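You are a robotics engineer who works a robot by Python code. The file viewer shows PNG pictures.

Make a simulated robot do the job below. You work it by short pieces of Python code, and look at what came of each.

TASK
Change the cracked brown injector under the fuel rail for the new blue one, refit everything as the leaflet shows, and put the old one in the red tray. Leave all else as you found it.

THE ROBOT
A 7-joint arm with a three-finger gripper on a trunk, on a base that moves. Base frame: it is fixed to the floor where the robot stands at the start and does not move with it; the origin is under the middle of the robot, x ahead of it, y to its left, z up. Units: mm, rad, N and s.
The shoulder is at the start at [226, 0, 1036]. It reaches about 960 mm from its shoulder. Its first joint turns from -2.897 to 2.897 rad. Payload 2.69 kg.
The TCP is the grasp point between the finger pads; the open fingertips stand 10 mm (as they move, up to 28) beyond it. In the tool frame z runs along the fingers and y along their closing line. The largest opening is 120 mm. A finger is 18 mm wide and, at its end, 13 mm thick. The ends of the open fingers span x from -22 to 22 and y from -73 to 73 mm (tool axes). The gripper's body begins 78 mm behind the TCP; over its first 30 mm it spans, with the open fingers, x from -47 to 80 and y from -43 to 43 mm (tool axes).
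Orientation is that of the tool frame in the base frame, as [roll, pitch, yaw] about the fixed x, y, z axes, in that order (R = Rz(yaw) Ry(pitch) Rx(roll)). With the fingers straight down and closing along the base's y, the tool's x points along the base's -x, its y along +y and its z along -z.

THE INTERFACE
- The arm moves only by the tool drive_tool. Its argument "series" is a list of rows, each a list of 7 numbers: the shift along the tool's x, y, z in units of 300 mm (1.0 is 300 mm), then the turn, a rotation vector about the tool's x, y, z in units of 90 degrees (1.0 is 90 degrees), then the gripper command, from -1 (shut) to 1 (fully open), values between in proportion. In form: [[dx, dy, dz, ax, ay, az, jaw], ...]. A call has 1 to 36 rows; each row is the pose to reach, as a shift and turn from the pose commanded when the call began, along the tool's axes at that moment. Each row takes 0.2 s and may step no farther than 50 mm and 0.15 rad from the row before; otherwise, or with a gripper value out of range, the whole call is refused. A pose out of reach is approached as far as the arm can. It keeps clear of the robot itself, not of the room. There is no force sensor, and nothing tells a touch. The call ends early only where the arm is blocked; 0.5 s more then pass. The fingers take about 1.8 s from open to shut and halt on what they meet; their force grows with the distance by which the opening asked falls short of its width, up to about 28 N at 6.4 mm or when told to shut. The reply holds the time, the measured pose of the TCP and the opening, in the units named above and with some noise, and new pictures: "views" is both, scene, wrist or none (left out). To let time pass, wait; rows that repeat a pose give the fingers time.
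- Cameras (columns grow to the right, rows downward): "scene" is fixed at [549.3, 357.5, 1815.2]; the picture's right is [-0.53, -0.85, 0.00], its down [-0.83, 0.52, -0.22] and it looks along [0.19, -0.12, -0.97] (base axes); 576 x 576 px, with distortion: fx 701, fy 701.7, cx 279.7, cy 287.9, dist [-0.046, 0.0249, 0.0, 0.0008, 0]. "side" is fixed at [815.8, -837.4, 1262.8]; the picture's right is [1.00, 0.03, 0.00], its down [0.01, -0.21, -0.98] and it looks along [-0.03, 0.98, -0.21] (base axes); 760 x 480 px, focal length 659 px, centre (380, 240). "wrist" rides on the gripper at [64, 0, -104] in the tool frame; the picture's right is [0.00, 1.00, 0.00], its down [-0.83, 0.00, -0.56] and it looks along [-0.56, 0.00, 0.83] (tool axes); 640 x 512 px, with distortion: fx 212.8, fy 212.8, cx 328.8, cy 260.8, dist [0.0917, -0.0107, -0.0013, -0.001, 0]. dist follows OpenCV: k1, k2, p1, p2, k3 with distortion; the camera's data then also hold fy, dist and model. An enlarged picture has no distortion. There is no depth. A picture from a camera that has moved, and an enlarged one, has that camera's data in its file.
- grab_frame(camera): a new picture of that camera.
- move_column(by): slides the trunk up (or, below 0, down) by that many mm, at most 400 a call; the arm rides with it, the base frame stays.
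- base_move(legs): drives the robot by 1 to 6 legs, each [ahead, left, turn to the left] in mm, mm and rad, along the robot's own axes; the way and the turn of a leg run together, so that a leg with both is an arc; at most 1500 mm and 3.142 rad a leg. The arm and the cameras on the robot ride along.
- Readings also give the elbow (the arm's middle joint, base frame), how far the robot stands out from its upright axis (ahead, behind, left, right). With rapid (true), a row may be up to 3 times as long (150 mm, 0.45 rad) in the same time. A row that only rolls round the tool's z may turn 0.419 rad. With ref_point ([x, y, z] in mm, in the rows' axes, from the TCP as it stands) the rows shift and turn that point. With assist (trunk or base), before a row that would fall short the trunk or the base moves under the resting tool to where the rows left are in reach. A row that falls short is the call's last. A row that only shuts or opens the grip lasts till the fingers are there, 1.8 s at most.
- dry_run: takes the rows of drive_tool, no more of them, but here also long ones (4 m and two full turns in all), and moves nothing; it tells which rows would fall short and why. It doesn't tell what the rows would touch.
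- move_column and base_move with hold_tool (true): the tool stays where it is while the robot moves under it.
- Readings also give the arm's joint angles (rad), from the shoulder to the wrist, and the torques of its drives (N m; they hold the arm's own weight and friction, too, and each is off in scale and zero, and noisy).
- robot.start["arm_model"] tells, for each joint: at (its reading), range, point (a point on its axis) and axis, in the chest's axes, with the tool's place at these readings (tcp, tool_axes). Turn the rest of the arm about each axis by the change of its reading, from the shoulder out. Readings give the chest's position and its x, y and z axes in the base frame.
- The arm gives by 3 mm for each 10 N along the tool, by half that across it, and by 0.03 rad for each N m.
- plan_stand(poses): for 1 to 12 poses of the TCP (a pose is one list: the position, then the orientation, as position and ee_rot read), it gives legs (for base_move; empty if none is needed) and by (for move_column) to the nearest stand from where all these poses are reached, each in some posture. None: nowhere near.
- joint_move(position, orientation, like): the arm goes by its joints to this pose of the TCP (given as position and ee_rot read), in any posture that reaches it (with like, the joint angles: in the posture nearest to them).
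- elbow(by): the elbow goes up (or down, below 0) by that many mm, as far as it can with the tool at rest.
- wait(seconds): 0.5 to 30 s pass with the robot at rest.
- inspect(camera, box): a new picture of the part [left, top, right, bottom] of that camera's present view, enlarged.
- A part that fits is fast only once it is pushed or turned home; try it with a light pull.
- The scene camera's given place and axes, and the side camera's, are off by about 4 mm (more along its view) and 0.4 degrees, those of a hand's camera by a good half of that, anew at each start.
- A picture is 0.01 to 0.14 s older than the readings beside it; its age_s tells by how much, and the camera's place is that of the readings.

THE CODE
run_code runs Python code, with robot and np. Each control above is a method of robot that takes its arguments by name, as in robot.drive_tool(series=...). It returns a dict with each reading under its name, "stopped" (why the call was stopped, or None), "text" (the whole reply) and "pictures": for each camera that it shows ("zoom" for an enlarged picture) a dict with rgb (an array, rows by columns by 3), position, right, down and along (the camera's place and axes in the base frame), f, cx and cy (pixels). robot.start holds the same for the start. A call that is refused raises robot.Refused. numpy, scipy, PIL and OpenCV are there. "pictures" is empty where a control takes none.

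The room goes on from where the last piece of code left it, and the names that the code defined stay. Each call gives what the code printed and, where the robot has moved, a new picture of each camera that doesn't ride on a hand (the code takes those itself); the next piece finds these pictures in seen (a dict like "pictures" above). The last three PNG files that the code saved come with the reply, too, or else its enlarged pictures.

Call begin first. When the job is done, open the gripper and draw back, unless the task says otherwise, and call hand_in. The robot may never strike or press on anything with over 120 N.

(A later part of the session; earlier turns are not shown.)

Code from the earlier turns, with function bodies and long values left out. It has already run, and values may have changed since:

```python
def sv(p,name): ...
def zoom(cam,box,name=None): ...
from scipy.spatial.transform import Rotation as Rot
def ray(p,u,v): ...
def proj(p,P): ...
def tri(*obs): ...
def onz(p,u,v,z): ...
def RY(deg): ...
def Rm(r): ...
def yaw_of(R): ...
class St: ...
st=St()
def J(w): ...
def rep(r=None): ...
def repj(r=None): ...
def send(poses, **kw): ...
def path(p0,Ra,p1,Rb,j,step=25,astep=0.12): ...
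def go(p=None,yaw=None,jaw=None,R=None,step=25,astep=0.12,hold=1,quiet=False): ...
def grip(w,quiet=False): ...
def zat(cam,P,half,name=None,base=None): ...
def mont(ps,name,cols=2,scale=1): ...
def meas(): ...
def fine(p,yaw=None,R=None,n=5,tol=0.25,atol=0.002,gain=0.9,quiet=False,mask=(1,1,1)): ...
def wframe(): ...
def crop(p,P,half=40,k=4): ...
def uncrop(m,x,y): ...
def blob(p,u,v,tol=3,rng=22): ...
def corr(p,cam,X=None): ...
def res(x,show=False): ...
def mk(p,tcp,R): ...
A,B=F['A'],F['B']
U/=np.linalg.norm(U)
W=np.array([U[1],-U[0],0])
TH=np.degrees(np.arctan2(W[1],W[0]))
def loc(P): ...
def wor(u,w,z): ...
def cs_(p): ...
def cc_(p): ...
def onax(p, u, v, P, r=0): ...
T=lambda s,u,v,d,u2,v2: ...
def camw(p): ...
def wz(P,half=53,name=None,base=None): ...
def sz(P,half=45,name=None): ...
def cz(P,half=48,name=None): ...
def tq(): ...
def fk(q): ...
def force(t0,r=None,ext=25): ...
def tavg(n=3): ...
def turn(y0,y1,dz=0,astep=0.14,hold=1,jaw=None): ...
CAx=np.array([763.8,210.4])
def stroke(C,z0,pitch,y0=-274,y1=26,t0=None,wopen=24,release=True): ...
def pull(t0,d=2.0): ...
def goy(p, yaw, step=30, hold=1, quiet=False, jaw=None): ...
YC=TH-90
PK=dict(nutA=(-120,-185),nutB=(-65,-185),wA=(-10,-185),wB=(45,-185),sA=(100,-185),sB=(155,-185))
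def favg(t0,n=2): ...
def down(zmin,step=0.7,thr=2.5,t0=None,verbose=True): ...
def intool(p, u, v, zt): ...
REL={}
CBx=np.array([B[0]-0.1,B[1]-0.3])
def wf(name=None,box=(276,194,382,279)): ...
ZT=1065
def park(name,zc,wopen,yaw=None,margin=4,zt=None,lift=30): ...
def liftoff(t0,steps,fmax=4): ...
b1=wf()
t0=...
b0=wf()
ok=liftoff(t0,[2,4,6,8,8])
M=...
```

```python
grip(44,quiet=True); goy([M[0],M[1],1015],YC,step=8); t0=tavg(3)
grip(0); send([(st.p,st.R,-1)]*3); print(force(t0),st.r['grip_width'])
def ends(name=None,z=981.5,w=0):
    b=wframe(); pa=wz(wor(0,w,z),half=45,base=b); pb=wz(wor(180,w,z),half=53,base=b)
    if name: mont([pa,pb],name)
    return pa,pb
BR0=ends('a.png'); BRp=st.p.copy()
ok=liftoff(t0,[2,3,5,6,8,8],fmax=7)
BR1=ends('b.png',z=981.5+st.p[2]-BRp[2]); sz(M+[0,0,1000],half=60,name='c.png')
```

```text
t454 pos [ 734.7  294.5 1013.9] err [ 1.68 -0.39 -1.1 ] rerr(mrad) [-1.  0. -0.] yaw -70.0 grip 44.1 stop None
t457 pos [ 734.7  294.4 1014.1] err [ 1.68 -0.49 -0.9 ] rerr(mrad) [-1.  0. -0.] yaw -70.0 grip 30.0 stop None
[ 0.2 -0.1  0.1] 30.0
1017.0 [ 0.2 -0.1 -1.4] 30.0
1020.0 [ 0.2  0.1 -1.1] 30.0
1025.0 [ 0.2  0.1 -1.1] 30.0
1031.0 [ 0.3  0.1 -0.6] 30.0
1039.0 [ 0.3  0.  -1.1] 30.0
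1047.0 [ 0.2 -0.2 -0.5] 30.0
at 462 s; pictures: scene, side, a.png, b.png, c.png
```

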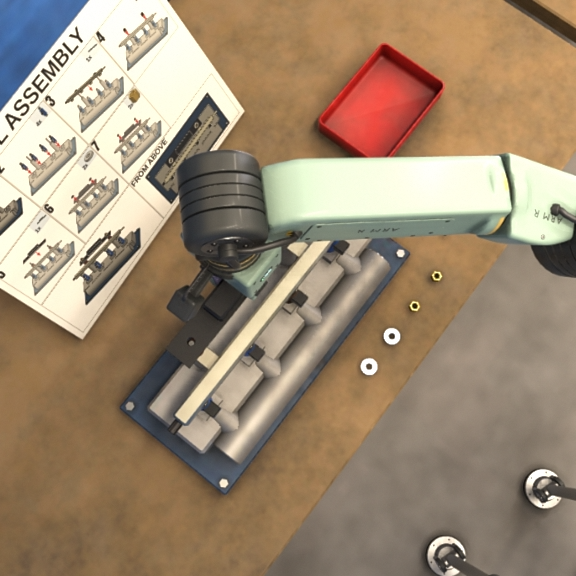

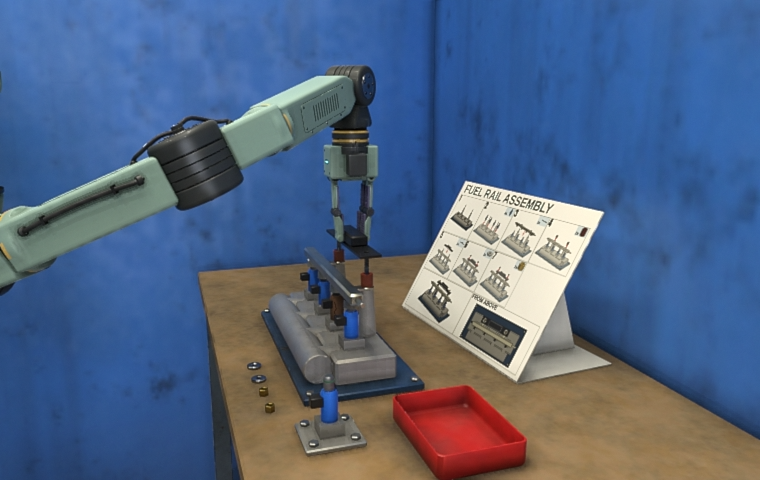

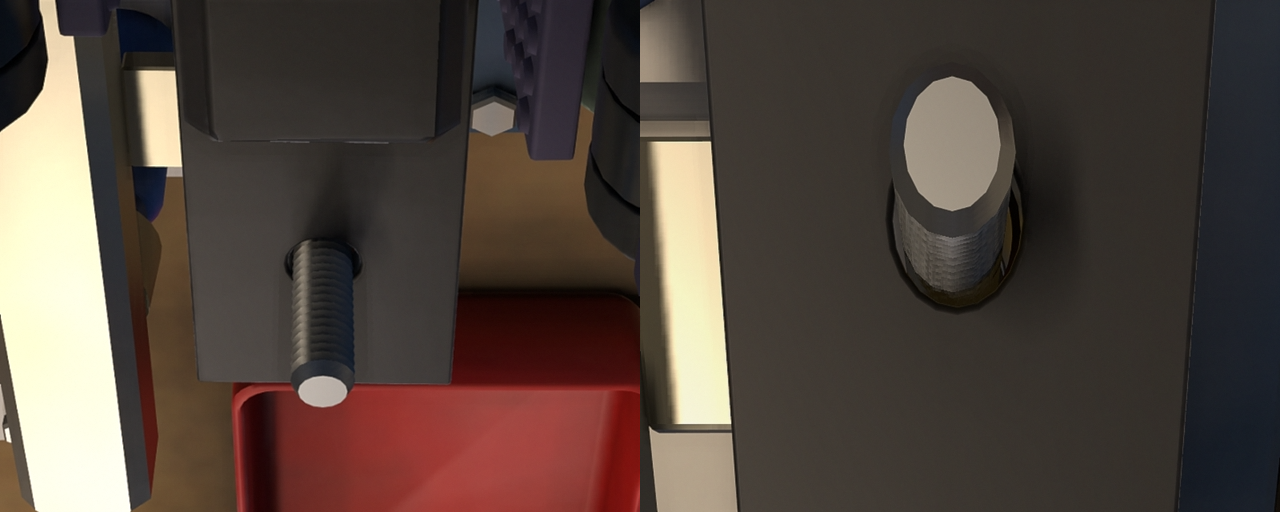

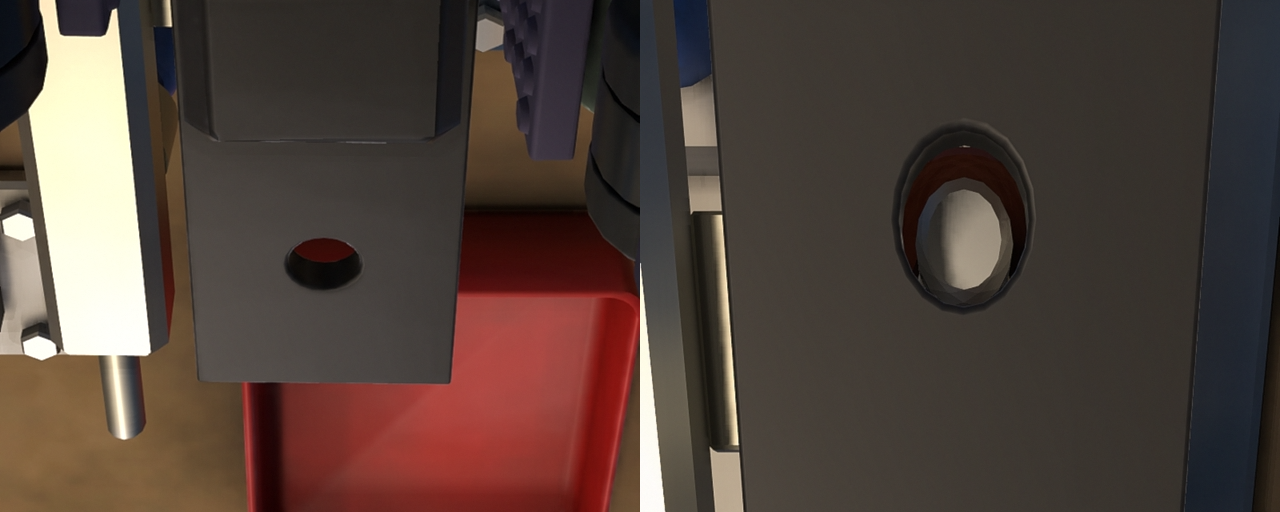

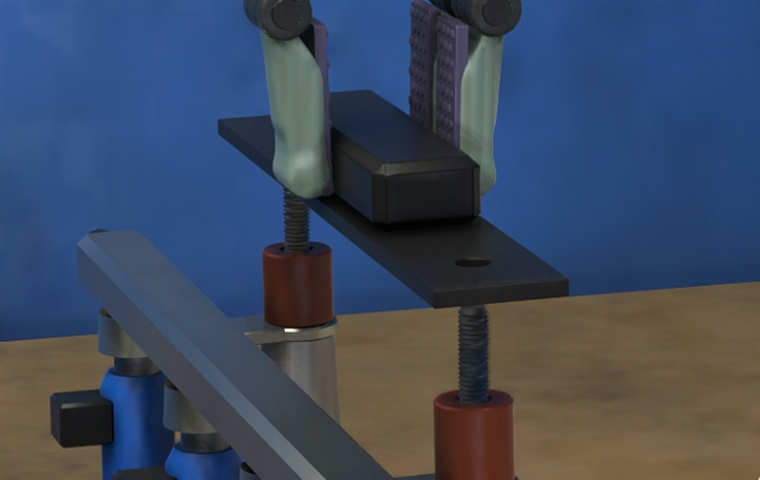

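```python
def dry(ps):
    rows=[]
    for p,yaw in ps:
        d=st.R.T@(np.array(p)-st.p)/300; a=Rot.from_matrix(st.R.T@RY(yaw)).as_rotvec()/(np.pi/2)
        rows.append([float(x) for x in (*d,*a,st.jaw)])
    return robot.dry_run(series=rows)['text']
PK['br']=(435,-95); PK['rail']=(420,-190)
print(dry([(wor(*PK['br'],1070),YC),(wor(*PK['br'],850),YC)]))
print(dry([(wor(*PK['rail'],1070),YC),(wor(*PK['rail'],850),YC)]))
```

```text
every row is in reach
every row is in reach
at 462 s; pictures: scene, side
```

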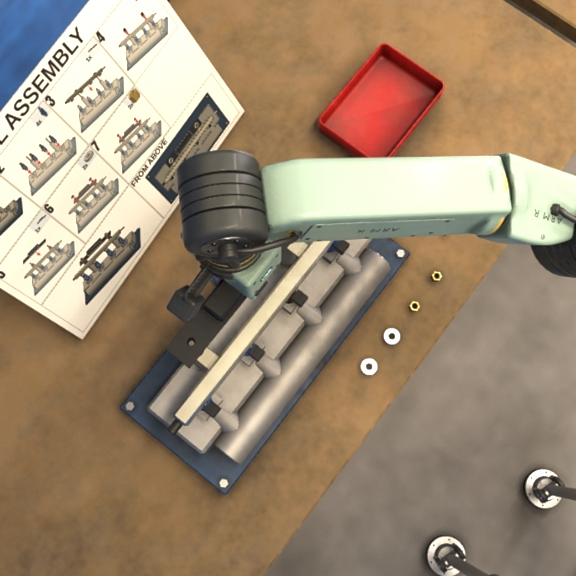

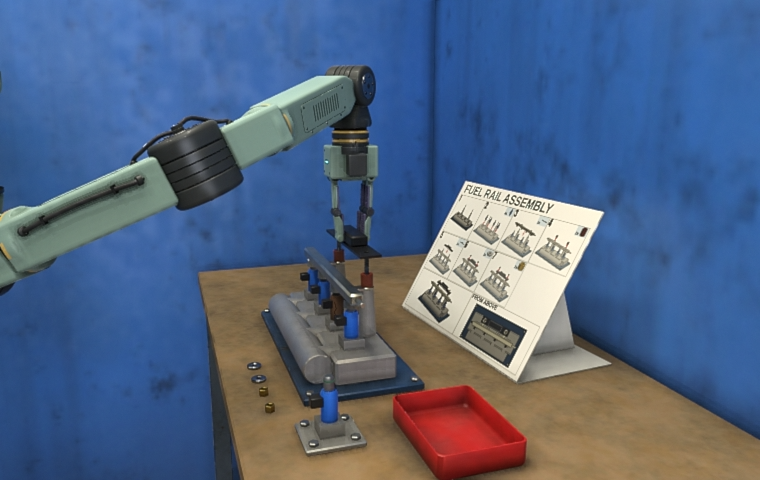

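```python
goy([st.p[0],st.p[1],1070],YC,quiet=True); goy(wor(*PK['br'],1070),YC,step=25); repj()
goy(wor(*PK['br'],960),YC); repj(); goy(wor(*PK['br'],900),YC); repj(); print(loc(st.r['elbow']))
sv(wframe(),'a.png')
```

```text
t466 pos [ 526.8  587.4 1068.5] err [ 1.12  0.55 -1.5 ] rerr(mrad) [-1.  0. -0.] yaw -70.0 grip 30.0 stop None
 q [-0.798, 1.983, -1.611, 0.559, -1.314, 1.899, -0.529] tq [1.08, 21.41, 5.27, -1.68, 0.01, -0.29, 0.02] elbow [431.0, 262.0, 1179.5] chest [125.7, -0.8, 1037.9]
t467 pos [527.4 587.8 958.9] err [ 1.72  0.95 -1.1 ] rerr(mrad) [-3. -0. -0.] yaw -70.0 grip 30.0 stop None
 q [-0.632, 1.85, -1.614, 0.908, -1.325, 1.71, -0.368] tq [0.51, 20.84, 7.68, -2.29, -0.1, -0.29, 0.01] elbow [484.1, 232.4, 1135.7] chest [125.6, -0.5, 1037.9]
t468 pos [526.1 586.  898.2] err [ 0.42 -0.85 -1.8 ] rerr(mrad) [-1.  0. -0.] yaw -70.0 grip 30.0 stop None
 q [-0.595, 1.777, -1.646, 0.998, -1.36, 1.621, -0.328] tq [1.2, 20.59, 8.12, -1.68, -0.04, -0.3, 0.0] elbow [497.4, 227.8, 1110.9] chest [125.4, -0.6, 1038.0]
[ 107.36 -244.56 1110.9 ]
at 468 s; pictures: scene, side, a.png
```

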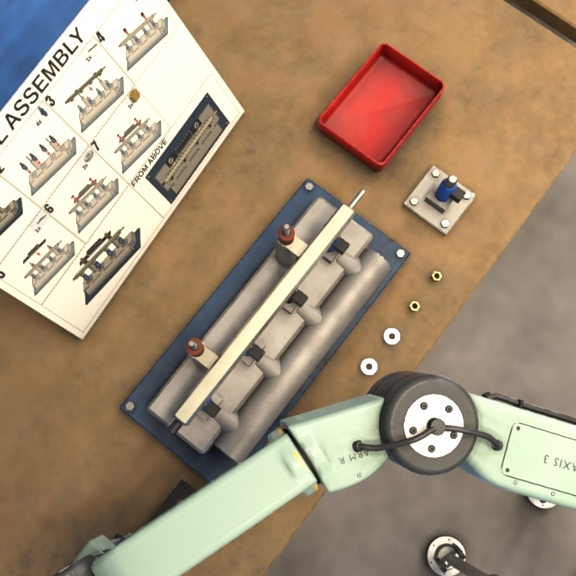

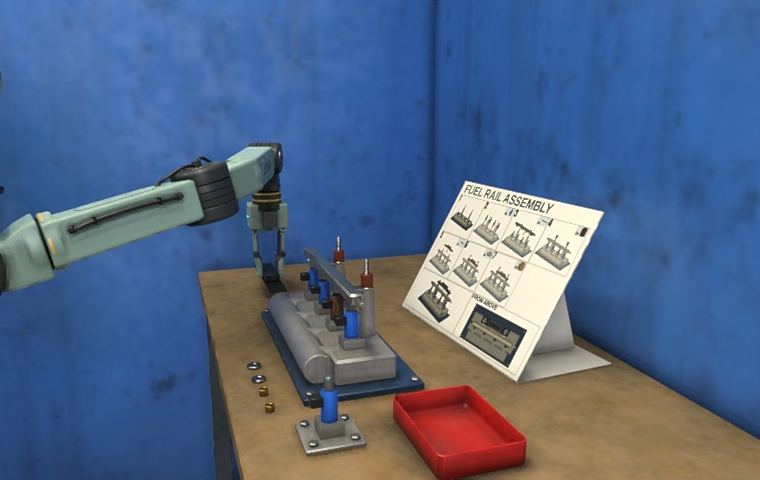

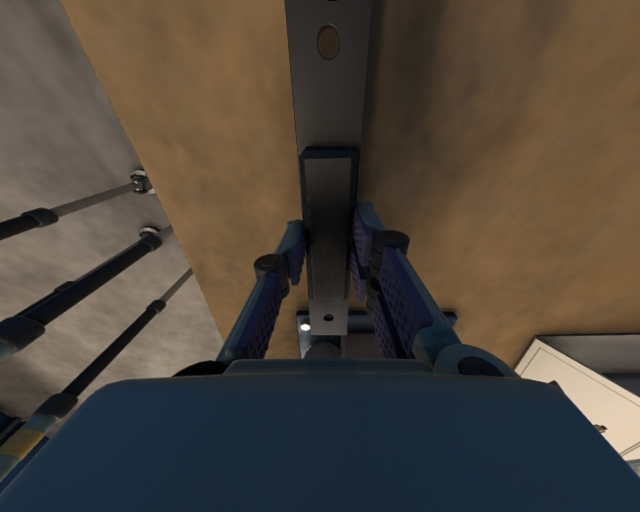

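```python
def hole_pics():
    pa=zoom('wrist',(283,281,373,353)); pb=zoom('wrist',(276,0,382,85)); return pa,pb
BRh=hole_pics()
goy(wor(*PK['br'],861),YC,step=8,quiet=True); hit,t0=down(851)
if hit:
    go(st.p+[0,0,1.0],quiet=True); REL['br']=(st.p.copy(),st.yaw); h0=hole_pics(); grip(44); h1=hole_pics()
    mont([*h0,*h1],'b.png')
    go(st.p+[0,0,35],step=8,quiet=True); goy([st.p[0],st.p[1],1060],YC,quiet=True); grip(32,quiet=True)
    goy([*CAx,1060],TH); goy([*CAx,1010],TH,step=12); goy([*CAx,991.5],TH,step=6);repj()
    mont([sz(A-[0,0,25]),wf()],'c.png')
```

```text
[(860.3, -0.3, -0.3, 0.4), (859.6, -0.4, -0.1, -0.4), (858.9, -0.0, -0.1, 0.1), (858.2, 0.1, -0.1, 0.5), (857.5, -0.1, -0.0, 0.2), (856.8, 0.3, 0.2, 0.2), (856.1, -0.1, 0.1, 0.1), (855.4, 0.1, 0.0, 2.8)]
t478 pos [526.2 586.8 855. ] err [ 0.52 -0.05 -1.4 ] rerr(mrad) [-1.  0.  2.] yaw -69.9 grip 44.3 stop None
t486 pos [ 764.   211.3 1060.1] err [0.2 0.9 0.1] rerr(mrad) [ 2.  1. -1.] yaw 20.0 grip 32.5 stop None
t487 pos [ 764.5  211.1 1009.4] err [ 0.7  0.7 -0.6] rerr(mrad) [-1.  1. -1.] yaw 20.0 grip 32.5 stop None
t488 pos [763.1 209.5 989.4] err [-0.7 -0.9 -2.1] rerr(mrad) [ 1.  1. -1.] yaw 20.0 grip 32.5 stop None
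 q [0.325, 1.826, -1.377, 1.342, -1.358, 1.812, -2.421] tq [0.83, 17.3, 8.88, -1.86, -0.03, -0.21, 0.0] elbow [567.4, -79.4, 1133.4] chest [125.6, 0.2, 1035.1]
at 488 s; pictures: scene, side, b.png, c.png
```

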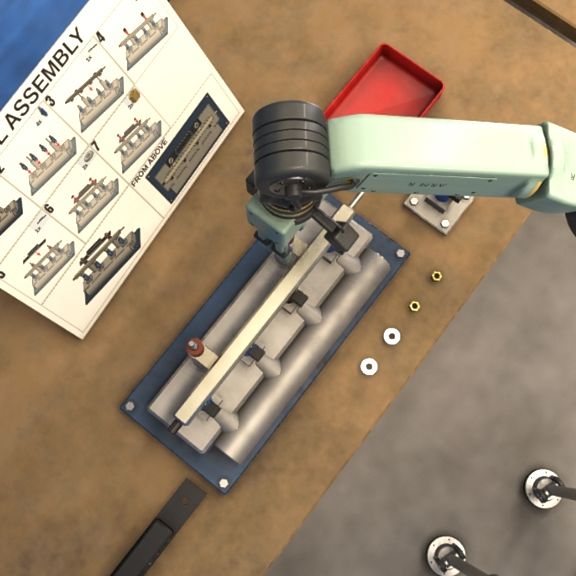

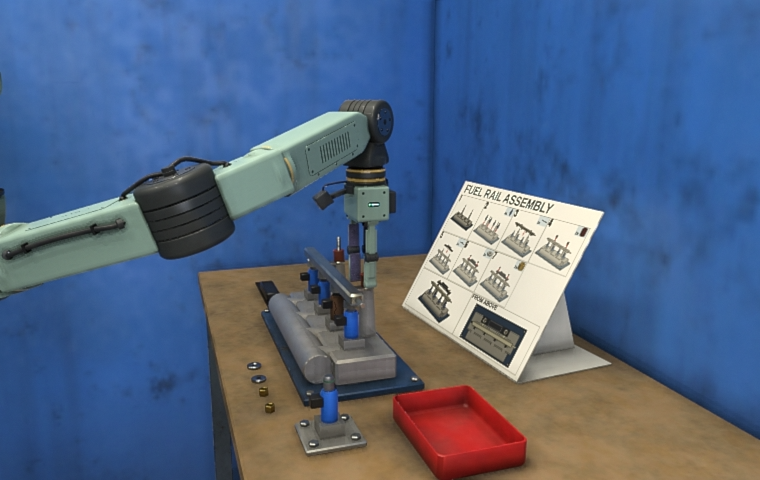

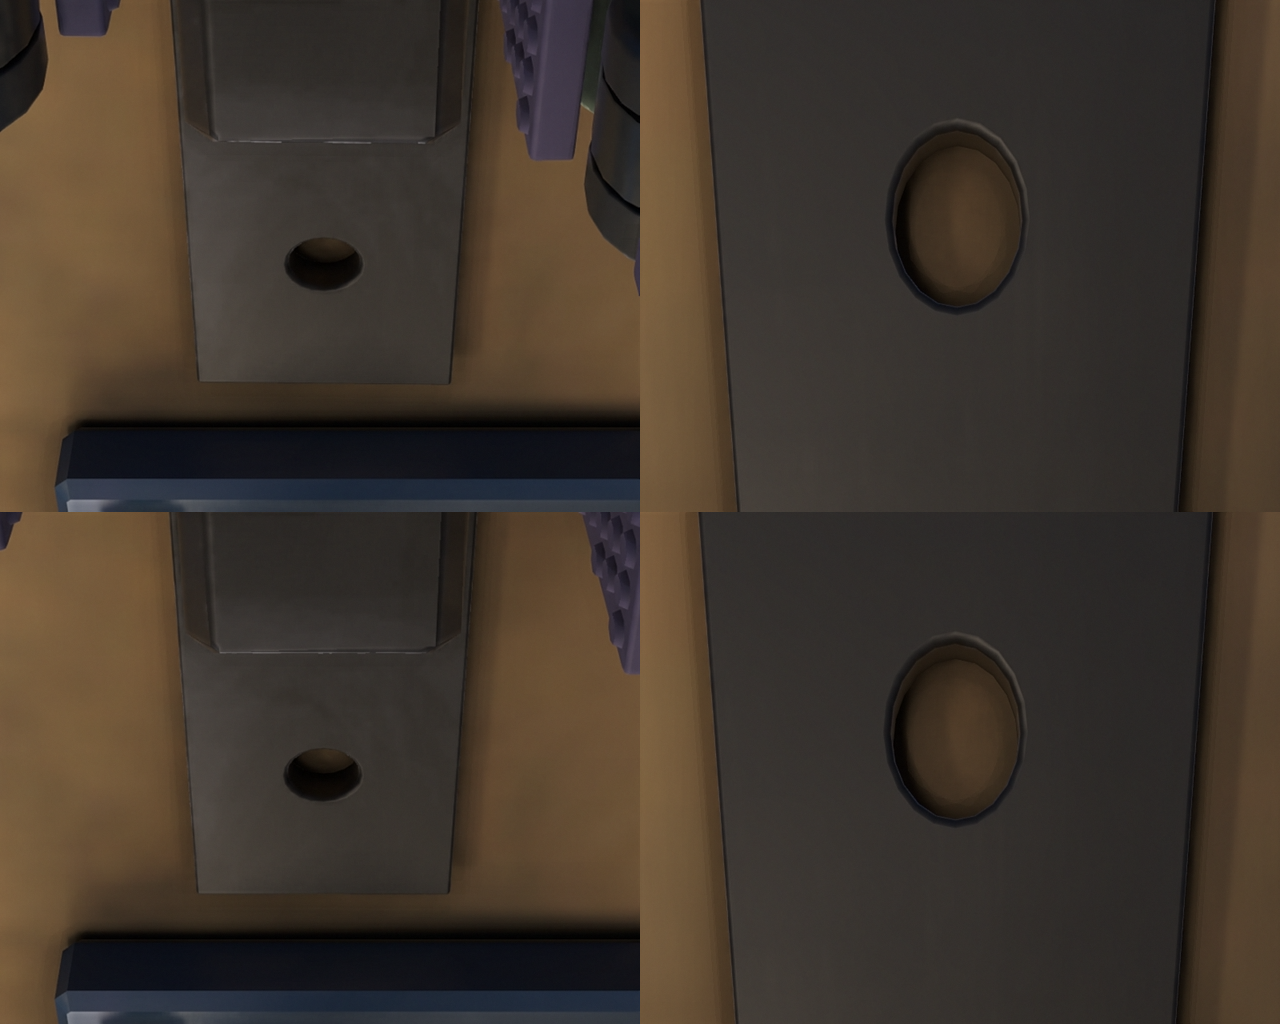

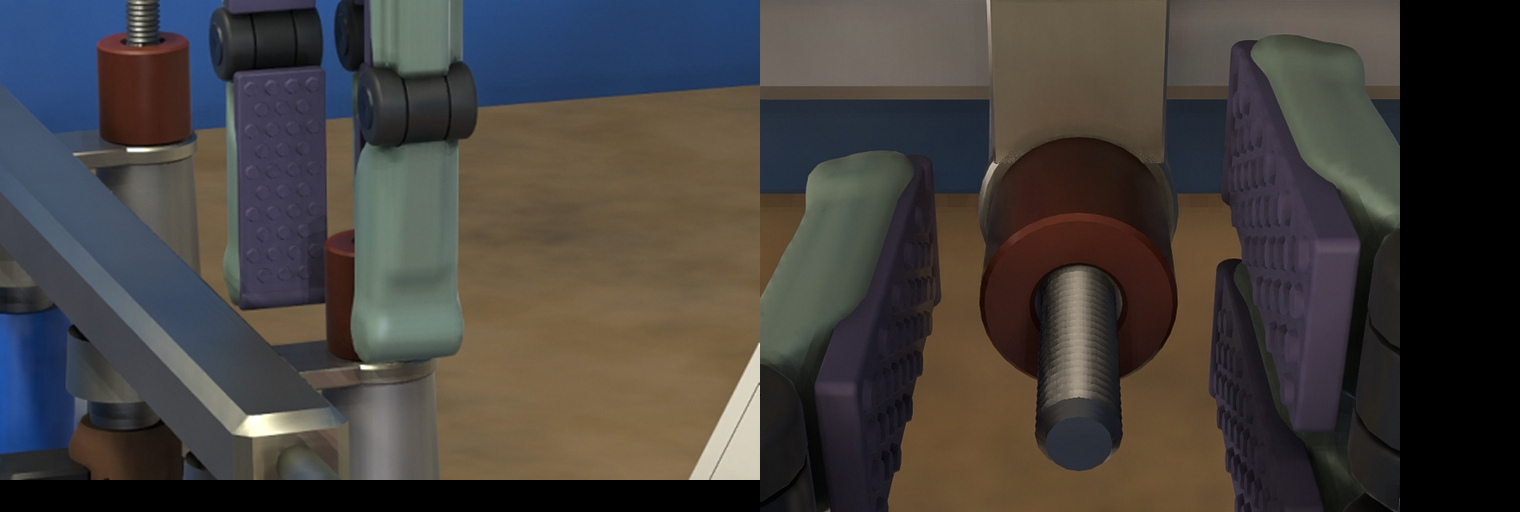

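```python
def close():
    grip(0,quiet=True); send([(st.p,st.R,-1)]*3); return st.r['grip_width']
go(st.p-0.3*U,quiet=True); t0=tavg(3); print(close(),force(t0)); sA0=wf(); sAp=st.p.copy()
ok=liftoff(t0,[2,5,10,12,12,12,6]); sA_ref=wf()
if ok and st.r['grip_width']>16 and park('sA',854.5,32,lift=35,zt=1070):
    goy([st.p[0],st.p[1],ZT],YC,quiet=True); goy([*CBx,ZT],TH,quiet=True); goy([*CBx,1010],TH,step=12); goy([*CBx,991.5],TH,step=6)
    mont([sA0,sA_ref,wf()],'c.png',cols=3)
```

```text
20.0 [0.2 0.  0.1]
993.5 [ 0.3  0.2 -0.2] 20.0
998.5 [-0.4  0.1 -0.7] 20.0
1008.5 [ 0.5  0.2 -0.8] 20.0
1020.5 [ 0.2 -0.2 -0.9] 20.0
1032.5 [ 0.3  0.2 -0.2] 20.0
1044.5 [-0.1  0.2  0.1] 20.0
1050.5 [-0.1  0.1  1. ] 20.0
grip 20.0
[(857.8, 0.0, -0.4, 0.7), (857.1, -0.1, -0.0, -0.0), (856.4, -0.2, -0.1, 0.6), (855.7, 0.2, 0.1, -0.4), (855.0, -0.2, -0.1, 0.2), (854.3, 0.4, -0.2, 1.9), (853.6, 0.4, -0.1, 1.6), (852.9, 0.4, -0.1, 2.9)]
t515 pos [556.2 241.8 852.5] err [ 0.32  0.51 -1.5 ] rerr(mrad) [-2. -0.  3.] yaw -69.8 grip 32.1 stop None
t522 pos [ 703.   379.8 1008.7] err [ 0.77  0.42 -1.3 ] rerr(mrad) [-1.  2. -2.] yaw 19.9 grip 32.1 stop None
t523 pos [703.7 380.1 989.2] err [ 1.47  0.72 -2.3 ] rerr(mrad) [-2.  4. -2.] yaw 19.9 grip 32.1 stop None
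at 523 s; pictures: scene, side, a.png, b.png, c.png
```

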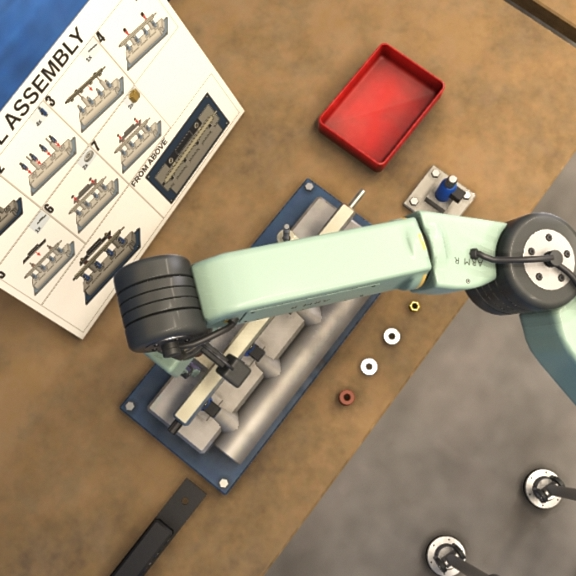

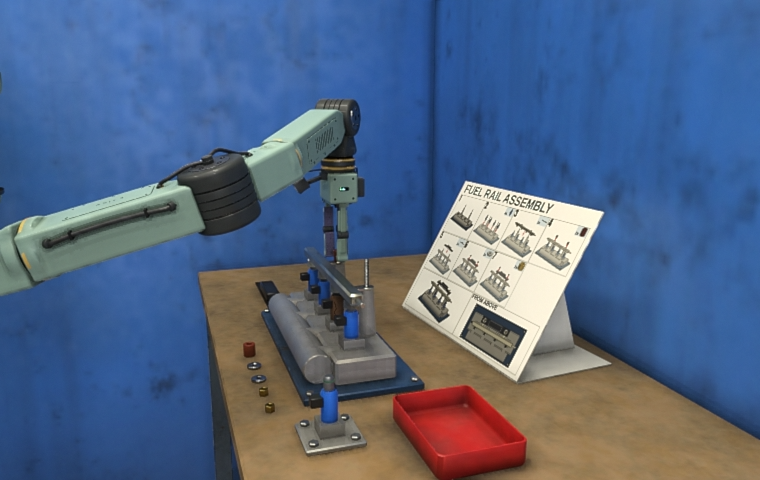

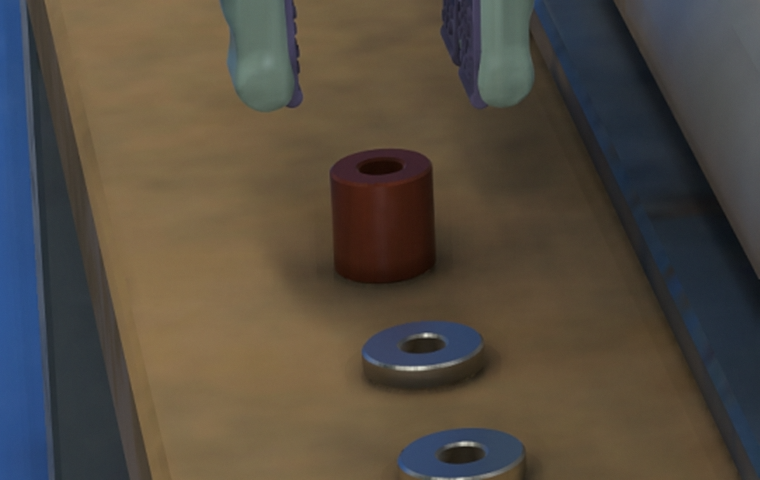

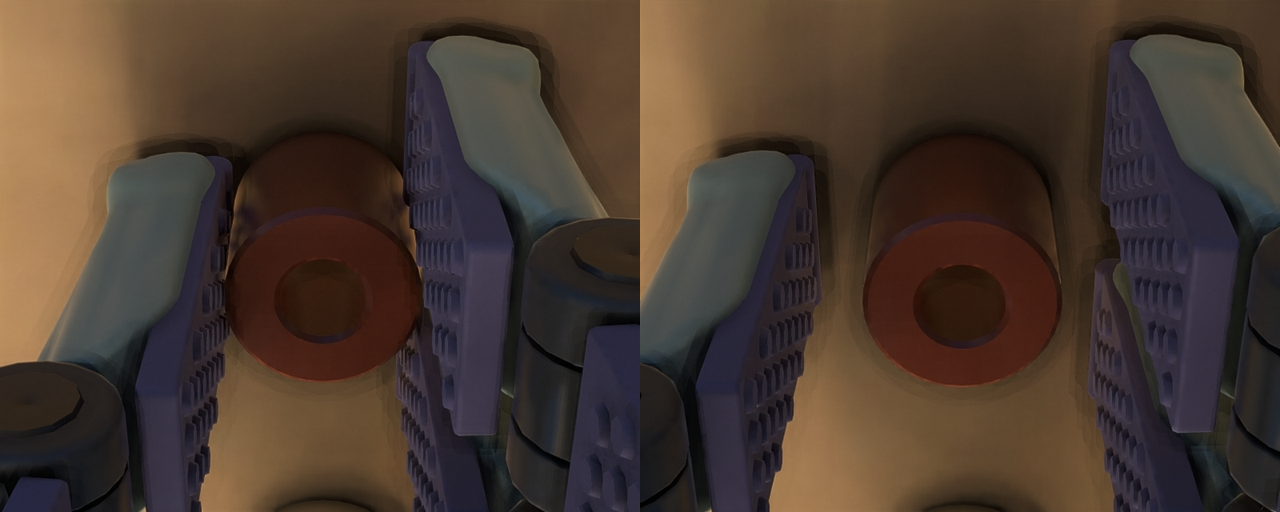

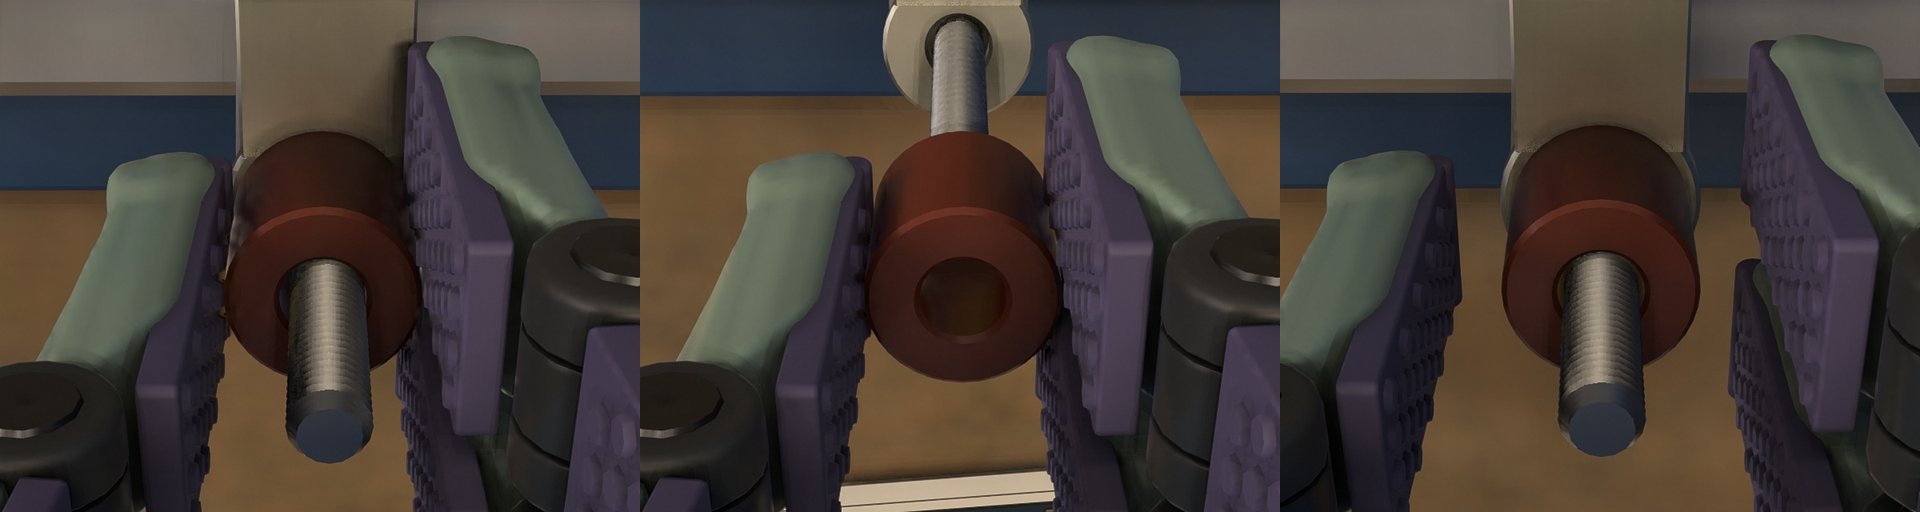

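```python
go(st.p-0.8*W,quiet=True); t0=tavg(3); print(close(),force(t0)); sB0=wf(); sBp=st.p.copy()
ok=liftoff(t0,[2,5,10,12,12,12,6]); sB_ref=wf()
if ok and st.r['grip_width']>16 and park('sB',854.2,32,lift=35,zt=1070):
    goy([st.p[0],st.p[1],ZT],YC,quiet=True); grip(44,quiet=True); goy(wor(90,-40,ZT),YC,quiet=True); goy(wor(90,-40,1015),YC,step=12)
    mont([sB0,wframe()],'c.png',cols=2)
```

```text
20.5 [-0.  0.  0.]
993.5 [ 0.1  0.2 -0.5] 20.5
998.5 [ 0.2  0.2 -0.9] 20.5
1008.5 [0.1 0.2 0.3] 20.5
1020.5 [-0.   0.1 -0. ] 20.5
1032.5 [0.2 0.  0.8] 20.5
1044.5 [-0.1  0.1  0.2] 20.5
1050.5 [-0.1  0.1  0.6] 20.5
grip 20.5
[(857.5, 0.0, -0.0, -0.1), (856.8, -0.0, -0.5, 0.8), (856.1, 0.1, -0.1, 0.1), (855.4, 0.0, -0.2, -0.1), (854.7, -0.3, -0.5, 1.2), (854.0, -0.2, 0.0, -0.5), (853.3, 0.2, -0.1, 1.3), (852.6, 0.2, -0.1, 2.8)]
t548 pos [537.7 292.4 854.9] err [ 0.66 -0.56  1.2 ] rerr(mrad) [-0.  1.  1.] yaw -69.9 grip 31.9 stop None
t556 pos [ 696.5  282.3 1013.3] err [ 0.97  0.74 -1.7 ] rerr(mrad) [-0.  1. -0.] yaw -70.0 grip 44.1 stop None
at 556 s; pictures: scene, side, a.png, b.png, c.png
```

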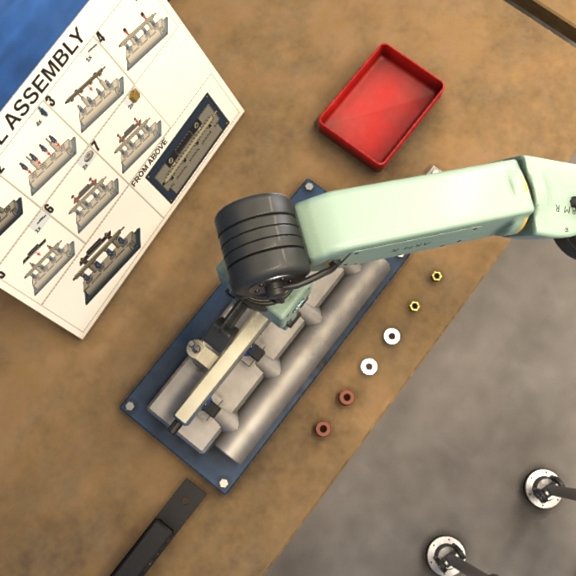

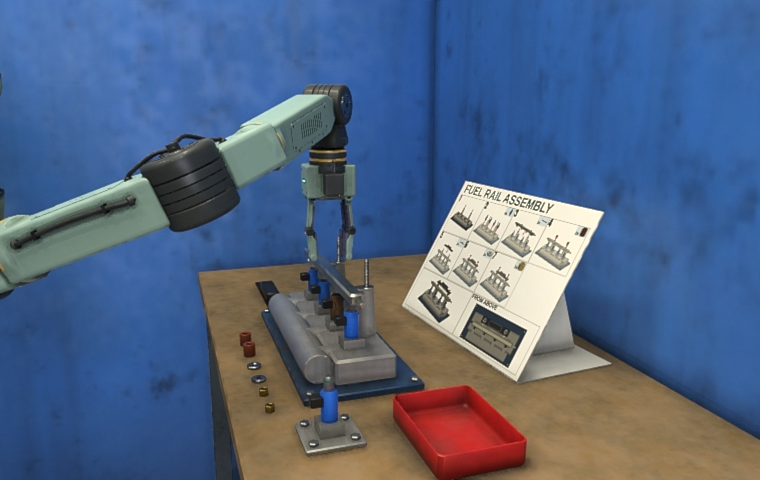

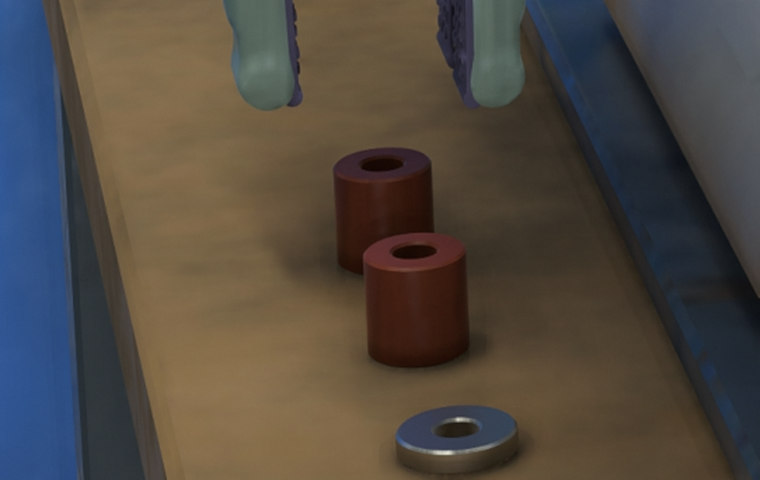

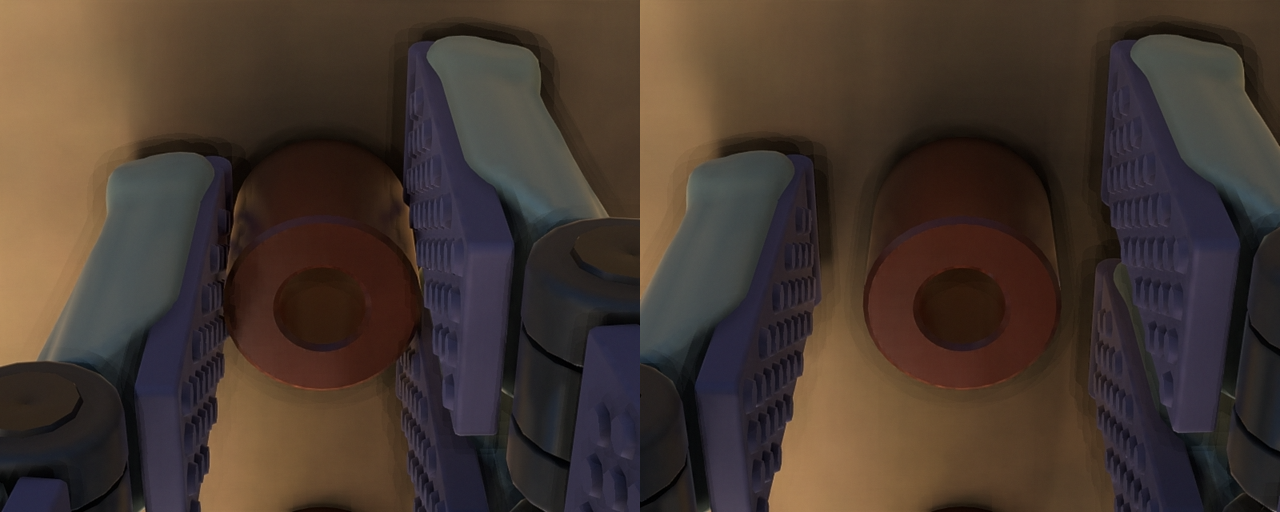

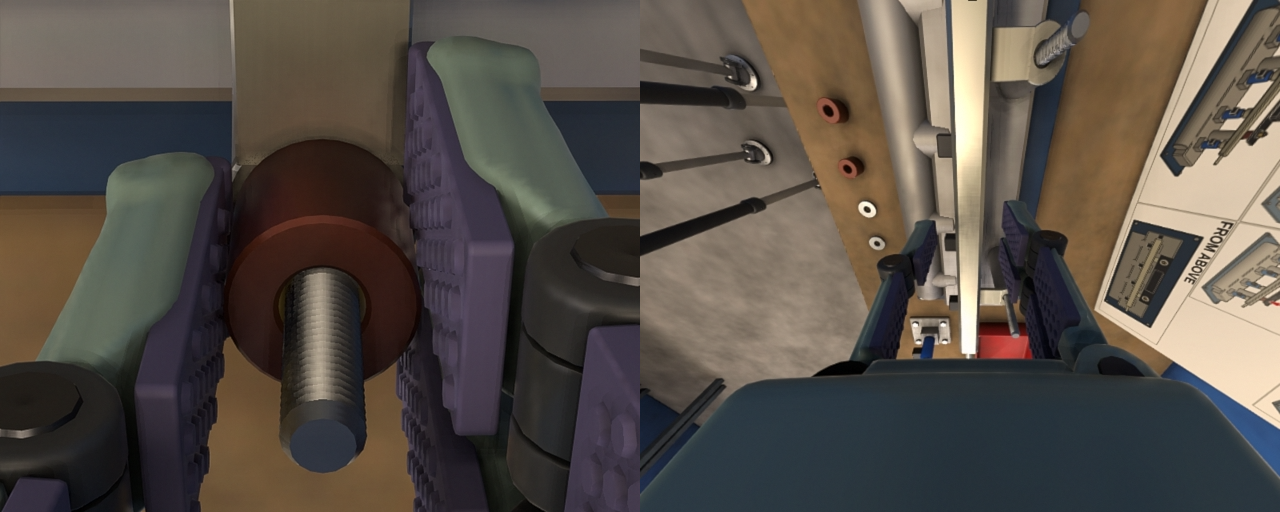

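```python
REF_side=zoom('side',[295,230,385,287]); REF_side2=zoom('side',[300,275,390,332]); REF_side3=zoom('side',[300,305,390,362])
goy(wor(90,-40,978.5),YC,step=8); t0=tavg(3)
def tabpics():
    b=wframe(); return wz(wor(0,0,st.p[2]-978.5+955),half=45,base=b),wz(wor(180,0,st.p[2]-978.5+955),half=53,base=b)
b0=wf(); print(close(),force(t0)); RLp=st.p.copy(); RL0=tabpics()
mont([b0,wf(),*RL0],'b.png')
for k in range(6):
    go(st.p+[0,0,1.0],quiet=True); print('%.1f'%st.p[2],favg(t0),st.r['position'],st.r['grip_width'])
    if force(t0)[2]<-16: break
mont([REF_side2,zoom('side',[300,275,390,332])],'a.png')
```

```text
t557 pos [695.  280.6 977. ] err [-0.53 -0.96 -1.5 ] rerr(mrad) [-0.  1. -0.] yaw -70.0 grip 44.1 stop None
21.8 [ 0.4 -0.   0.4]
979.5 [-0.4  0.  -2. ] [695.2, 280.7, 976.7] 21.8
980.5 [ 0.25 -0.1  -3.95] [695.5, 280.7, 977.0] 21.8
981.5 [ 0.   -0.05 -4.1 ] [696.0, 282.6, 978.5] 21.8
982.5 [ 0.    0.   -3.65] [697.4, 281.3, 979.8] 21.8
983.5 [-0.2  -0.05 -4.05] [695.9, 281.5, 981.7] 21.8
984.5 [ 0.1  0.  -3.9] [696.3, 281.4, 982.2] 21.8
at 567 s; pictures: scene, side, b.png, a.png
```

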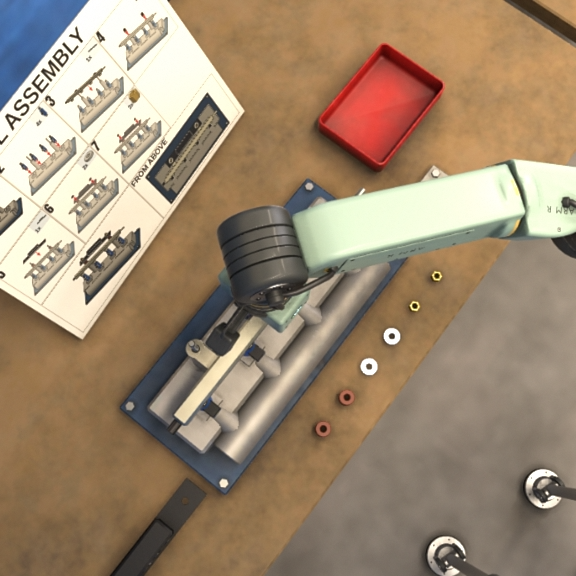

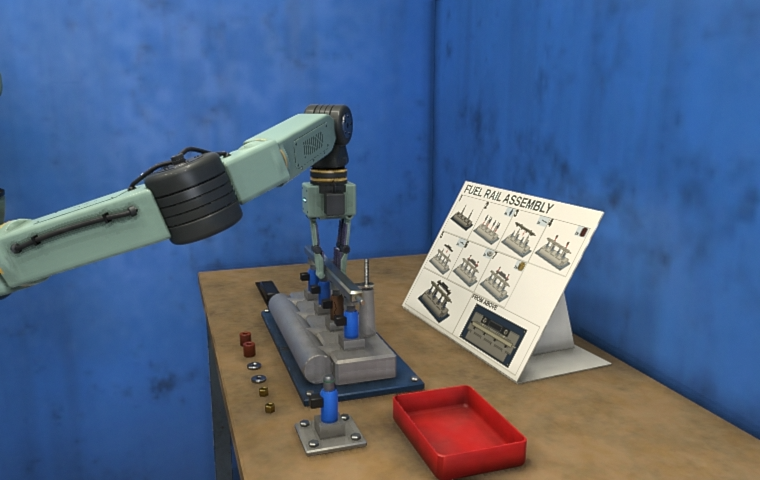

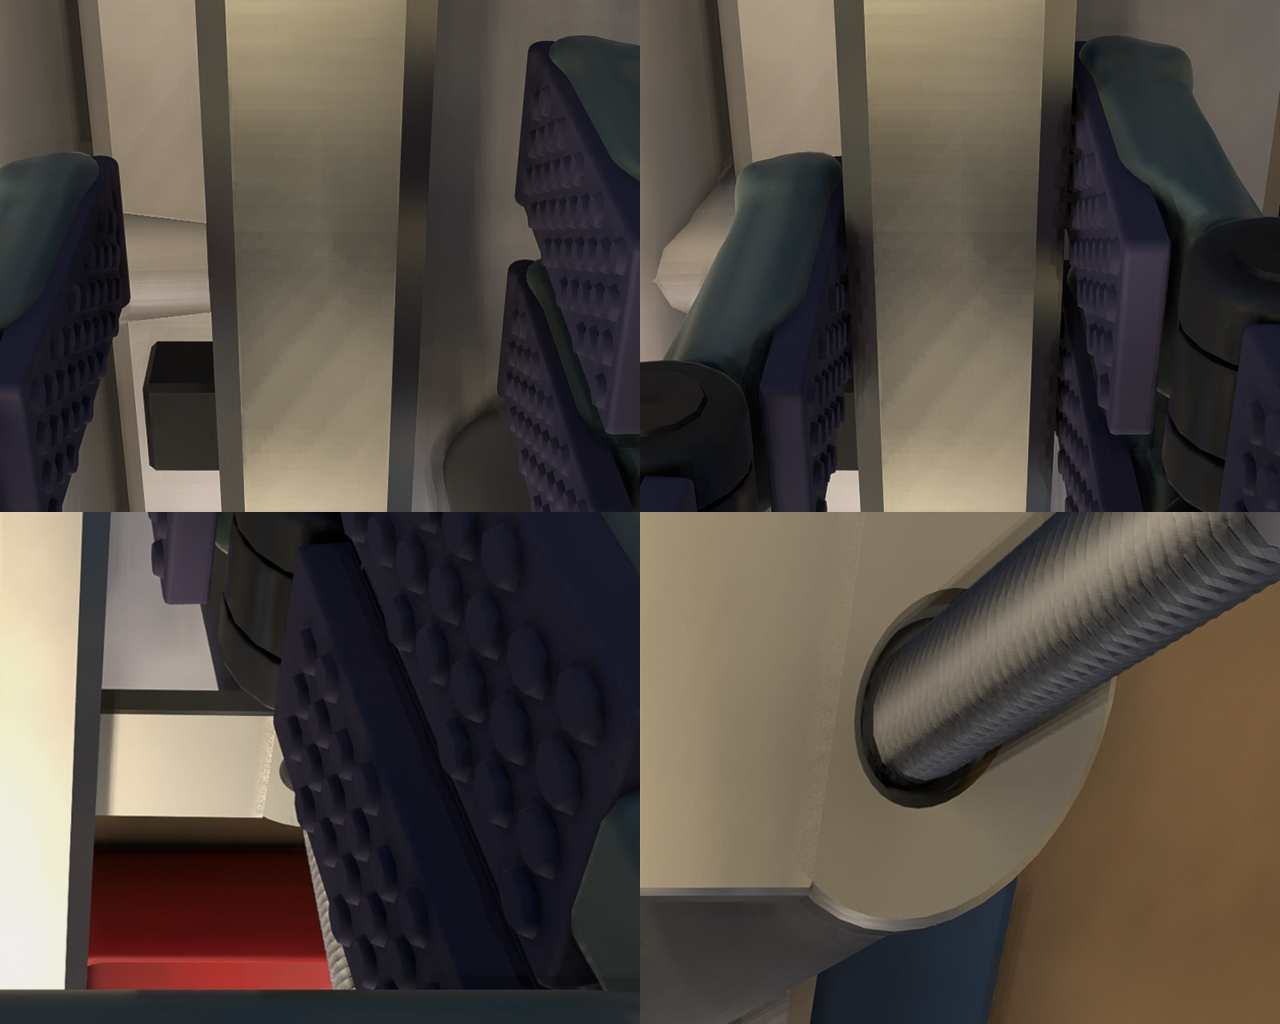

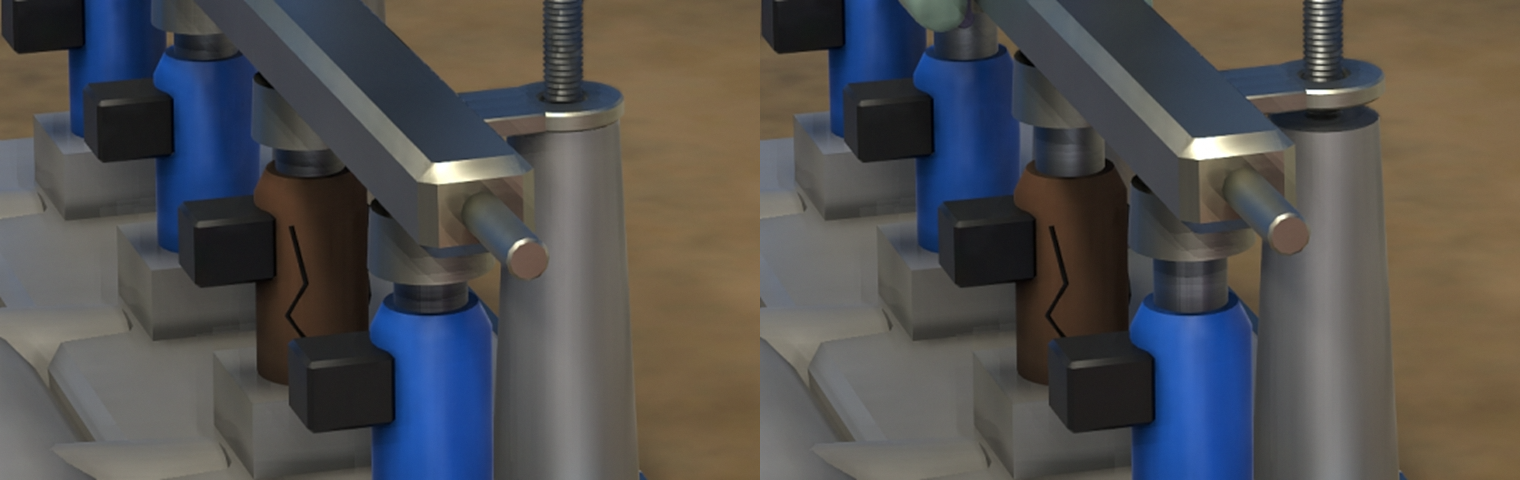

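```python
ok=liftoff(t0,[4,6,8,10,10,6,5],fmax=9)
RLtop=st.p.copy(); RL1=tabpics(); RLs=zoom('side',[295,205,385,262]); 
if ok: ok=liftoff(t0,[5,8],fmax=9)
def railpics(): return zoom('wrist',(283,281,373,353)),zoom('wrist',(350,0,456,85))
RLh=railpics(); mont([*RL1,*RLh],'b.png'); mont([RLs,zoom('side',[295,255,385,312])],'a.png')
```

```text
988.5 [ 0.  -0.3 -2.7] 21.8
994.5 [-0.1  0.1 -4. ] 21.8
1002.5 [ 0.5  0.  -4. ] 21.8
1012.5 [ 0.4  0.3 -3.8] 21.8
1022.5 [-0.  -0.1 -3. ] 21.8
1028.5 [ 0.3  0.1 -3.7] 21.8
1033.5 [-0.   0.1 -3.5] 21.8
1038.5 [-0.2 -0.2 -3.1] 21.8
1046.5 [-0.1  0.2 -3.4] 21.8
at 575 s; pictures: scene, side, b.png, a.png
```

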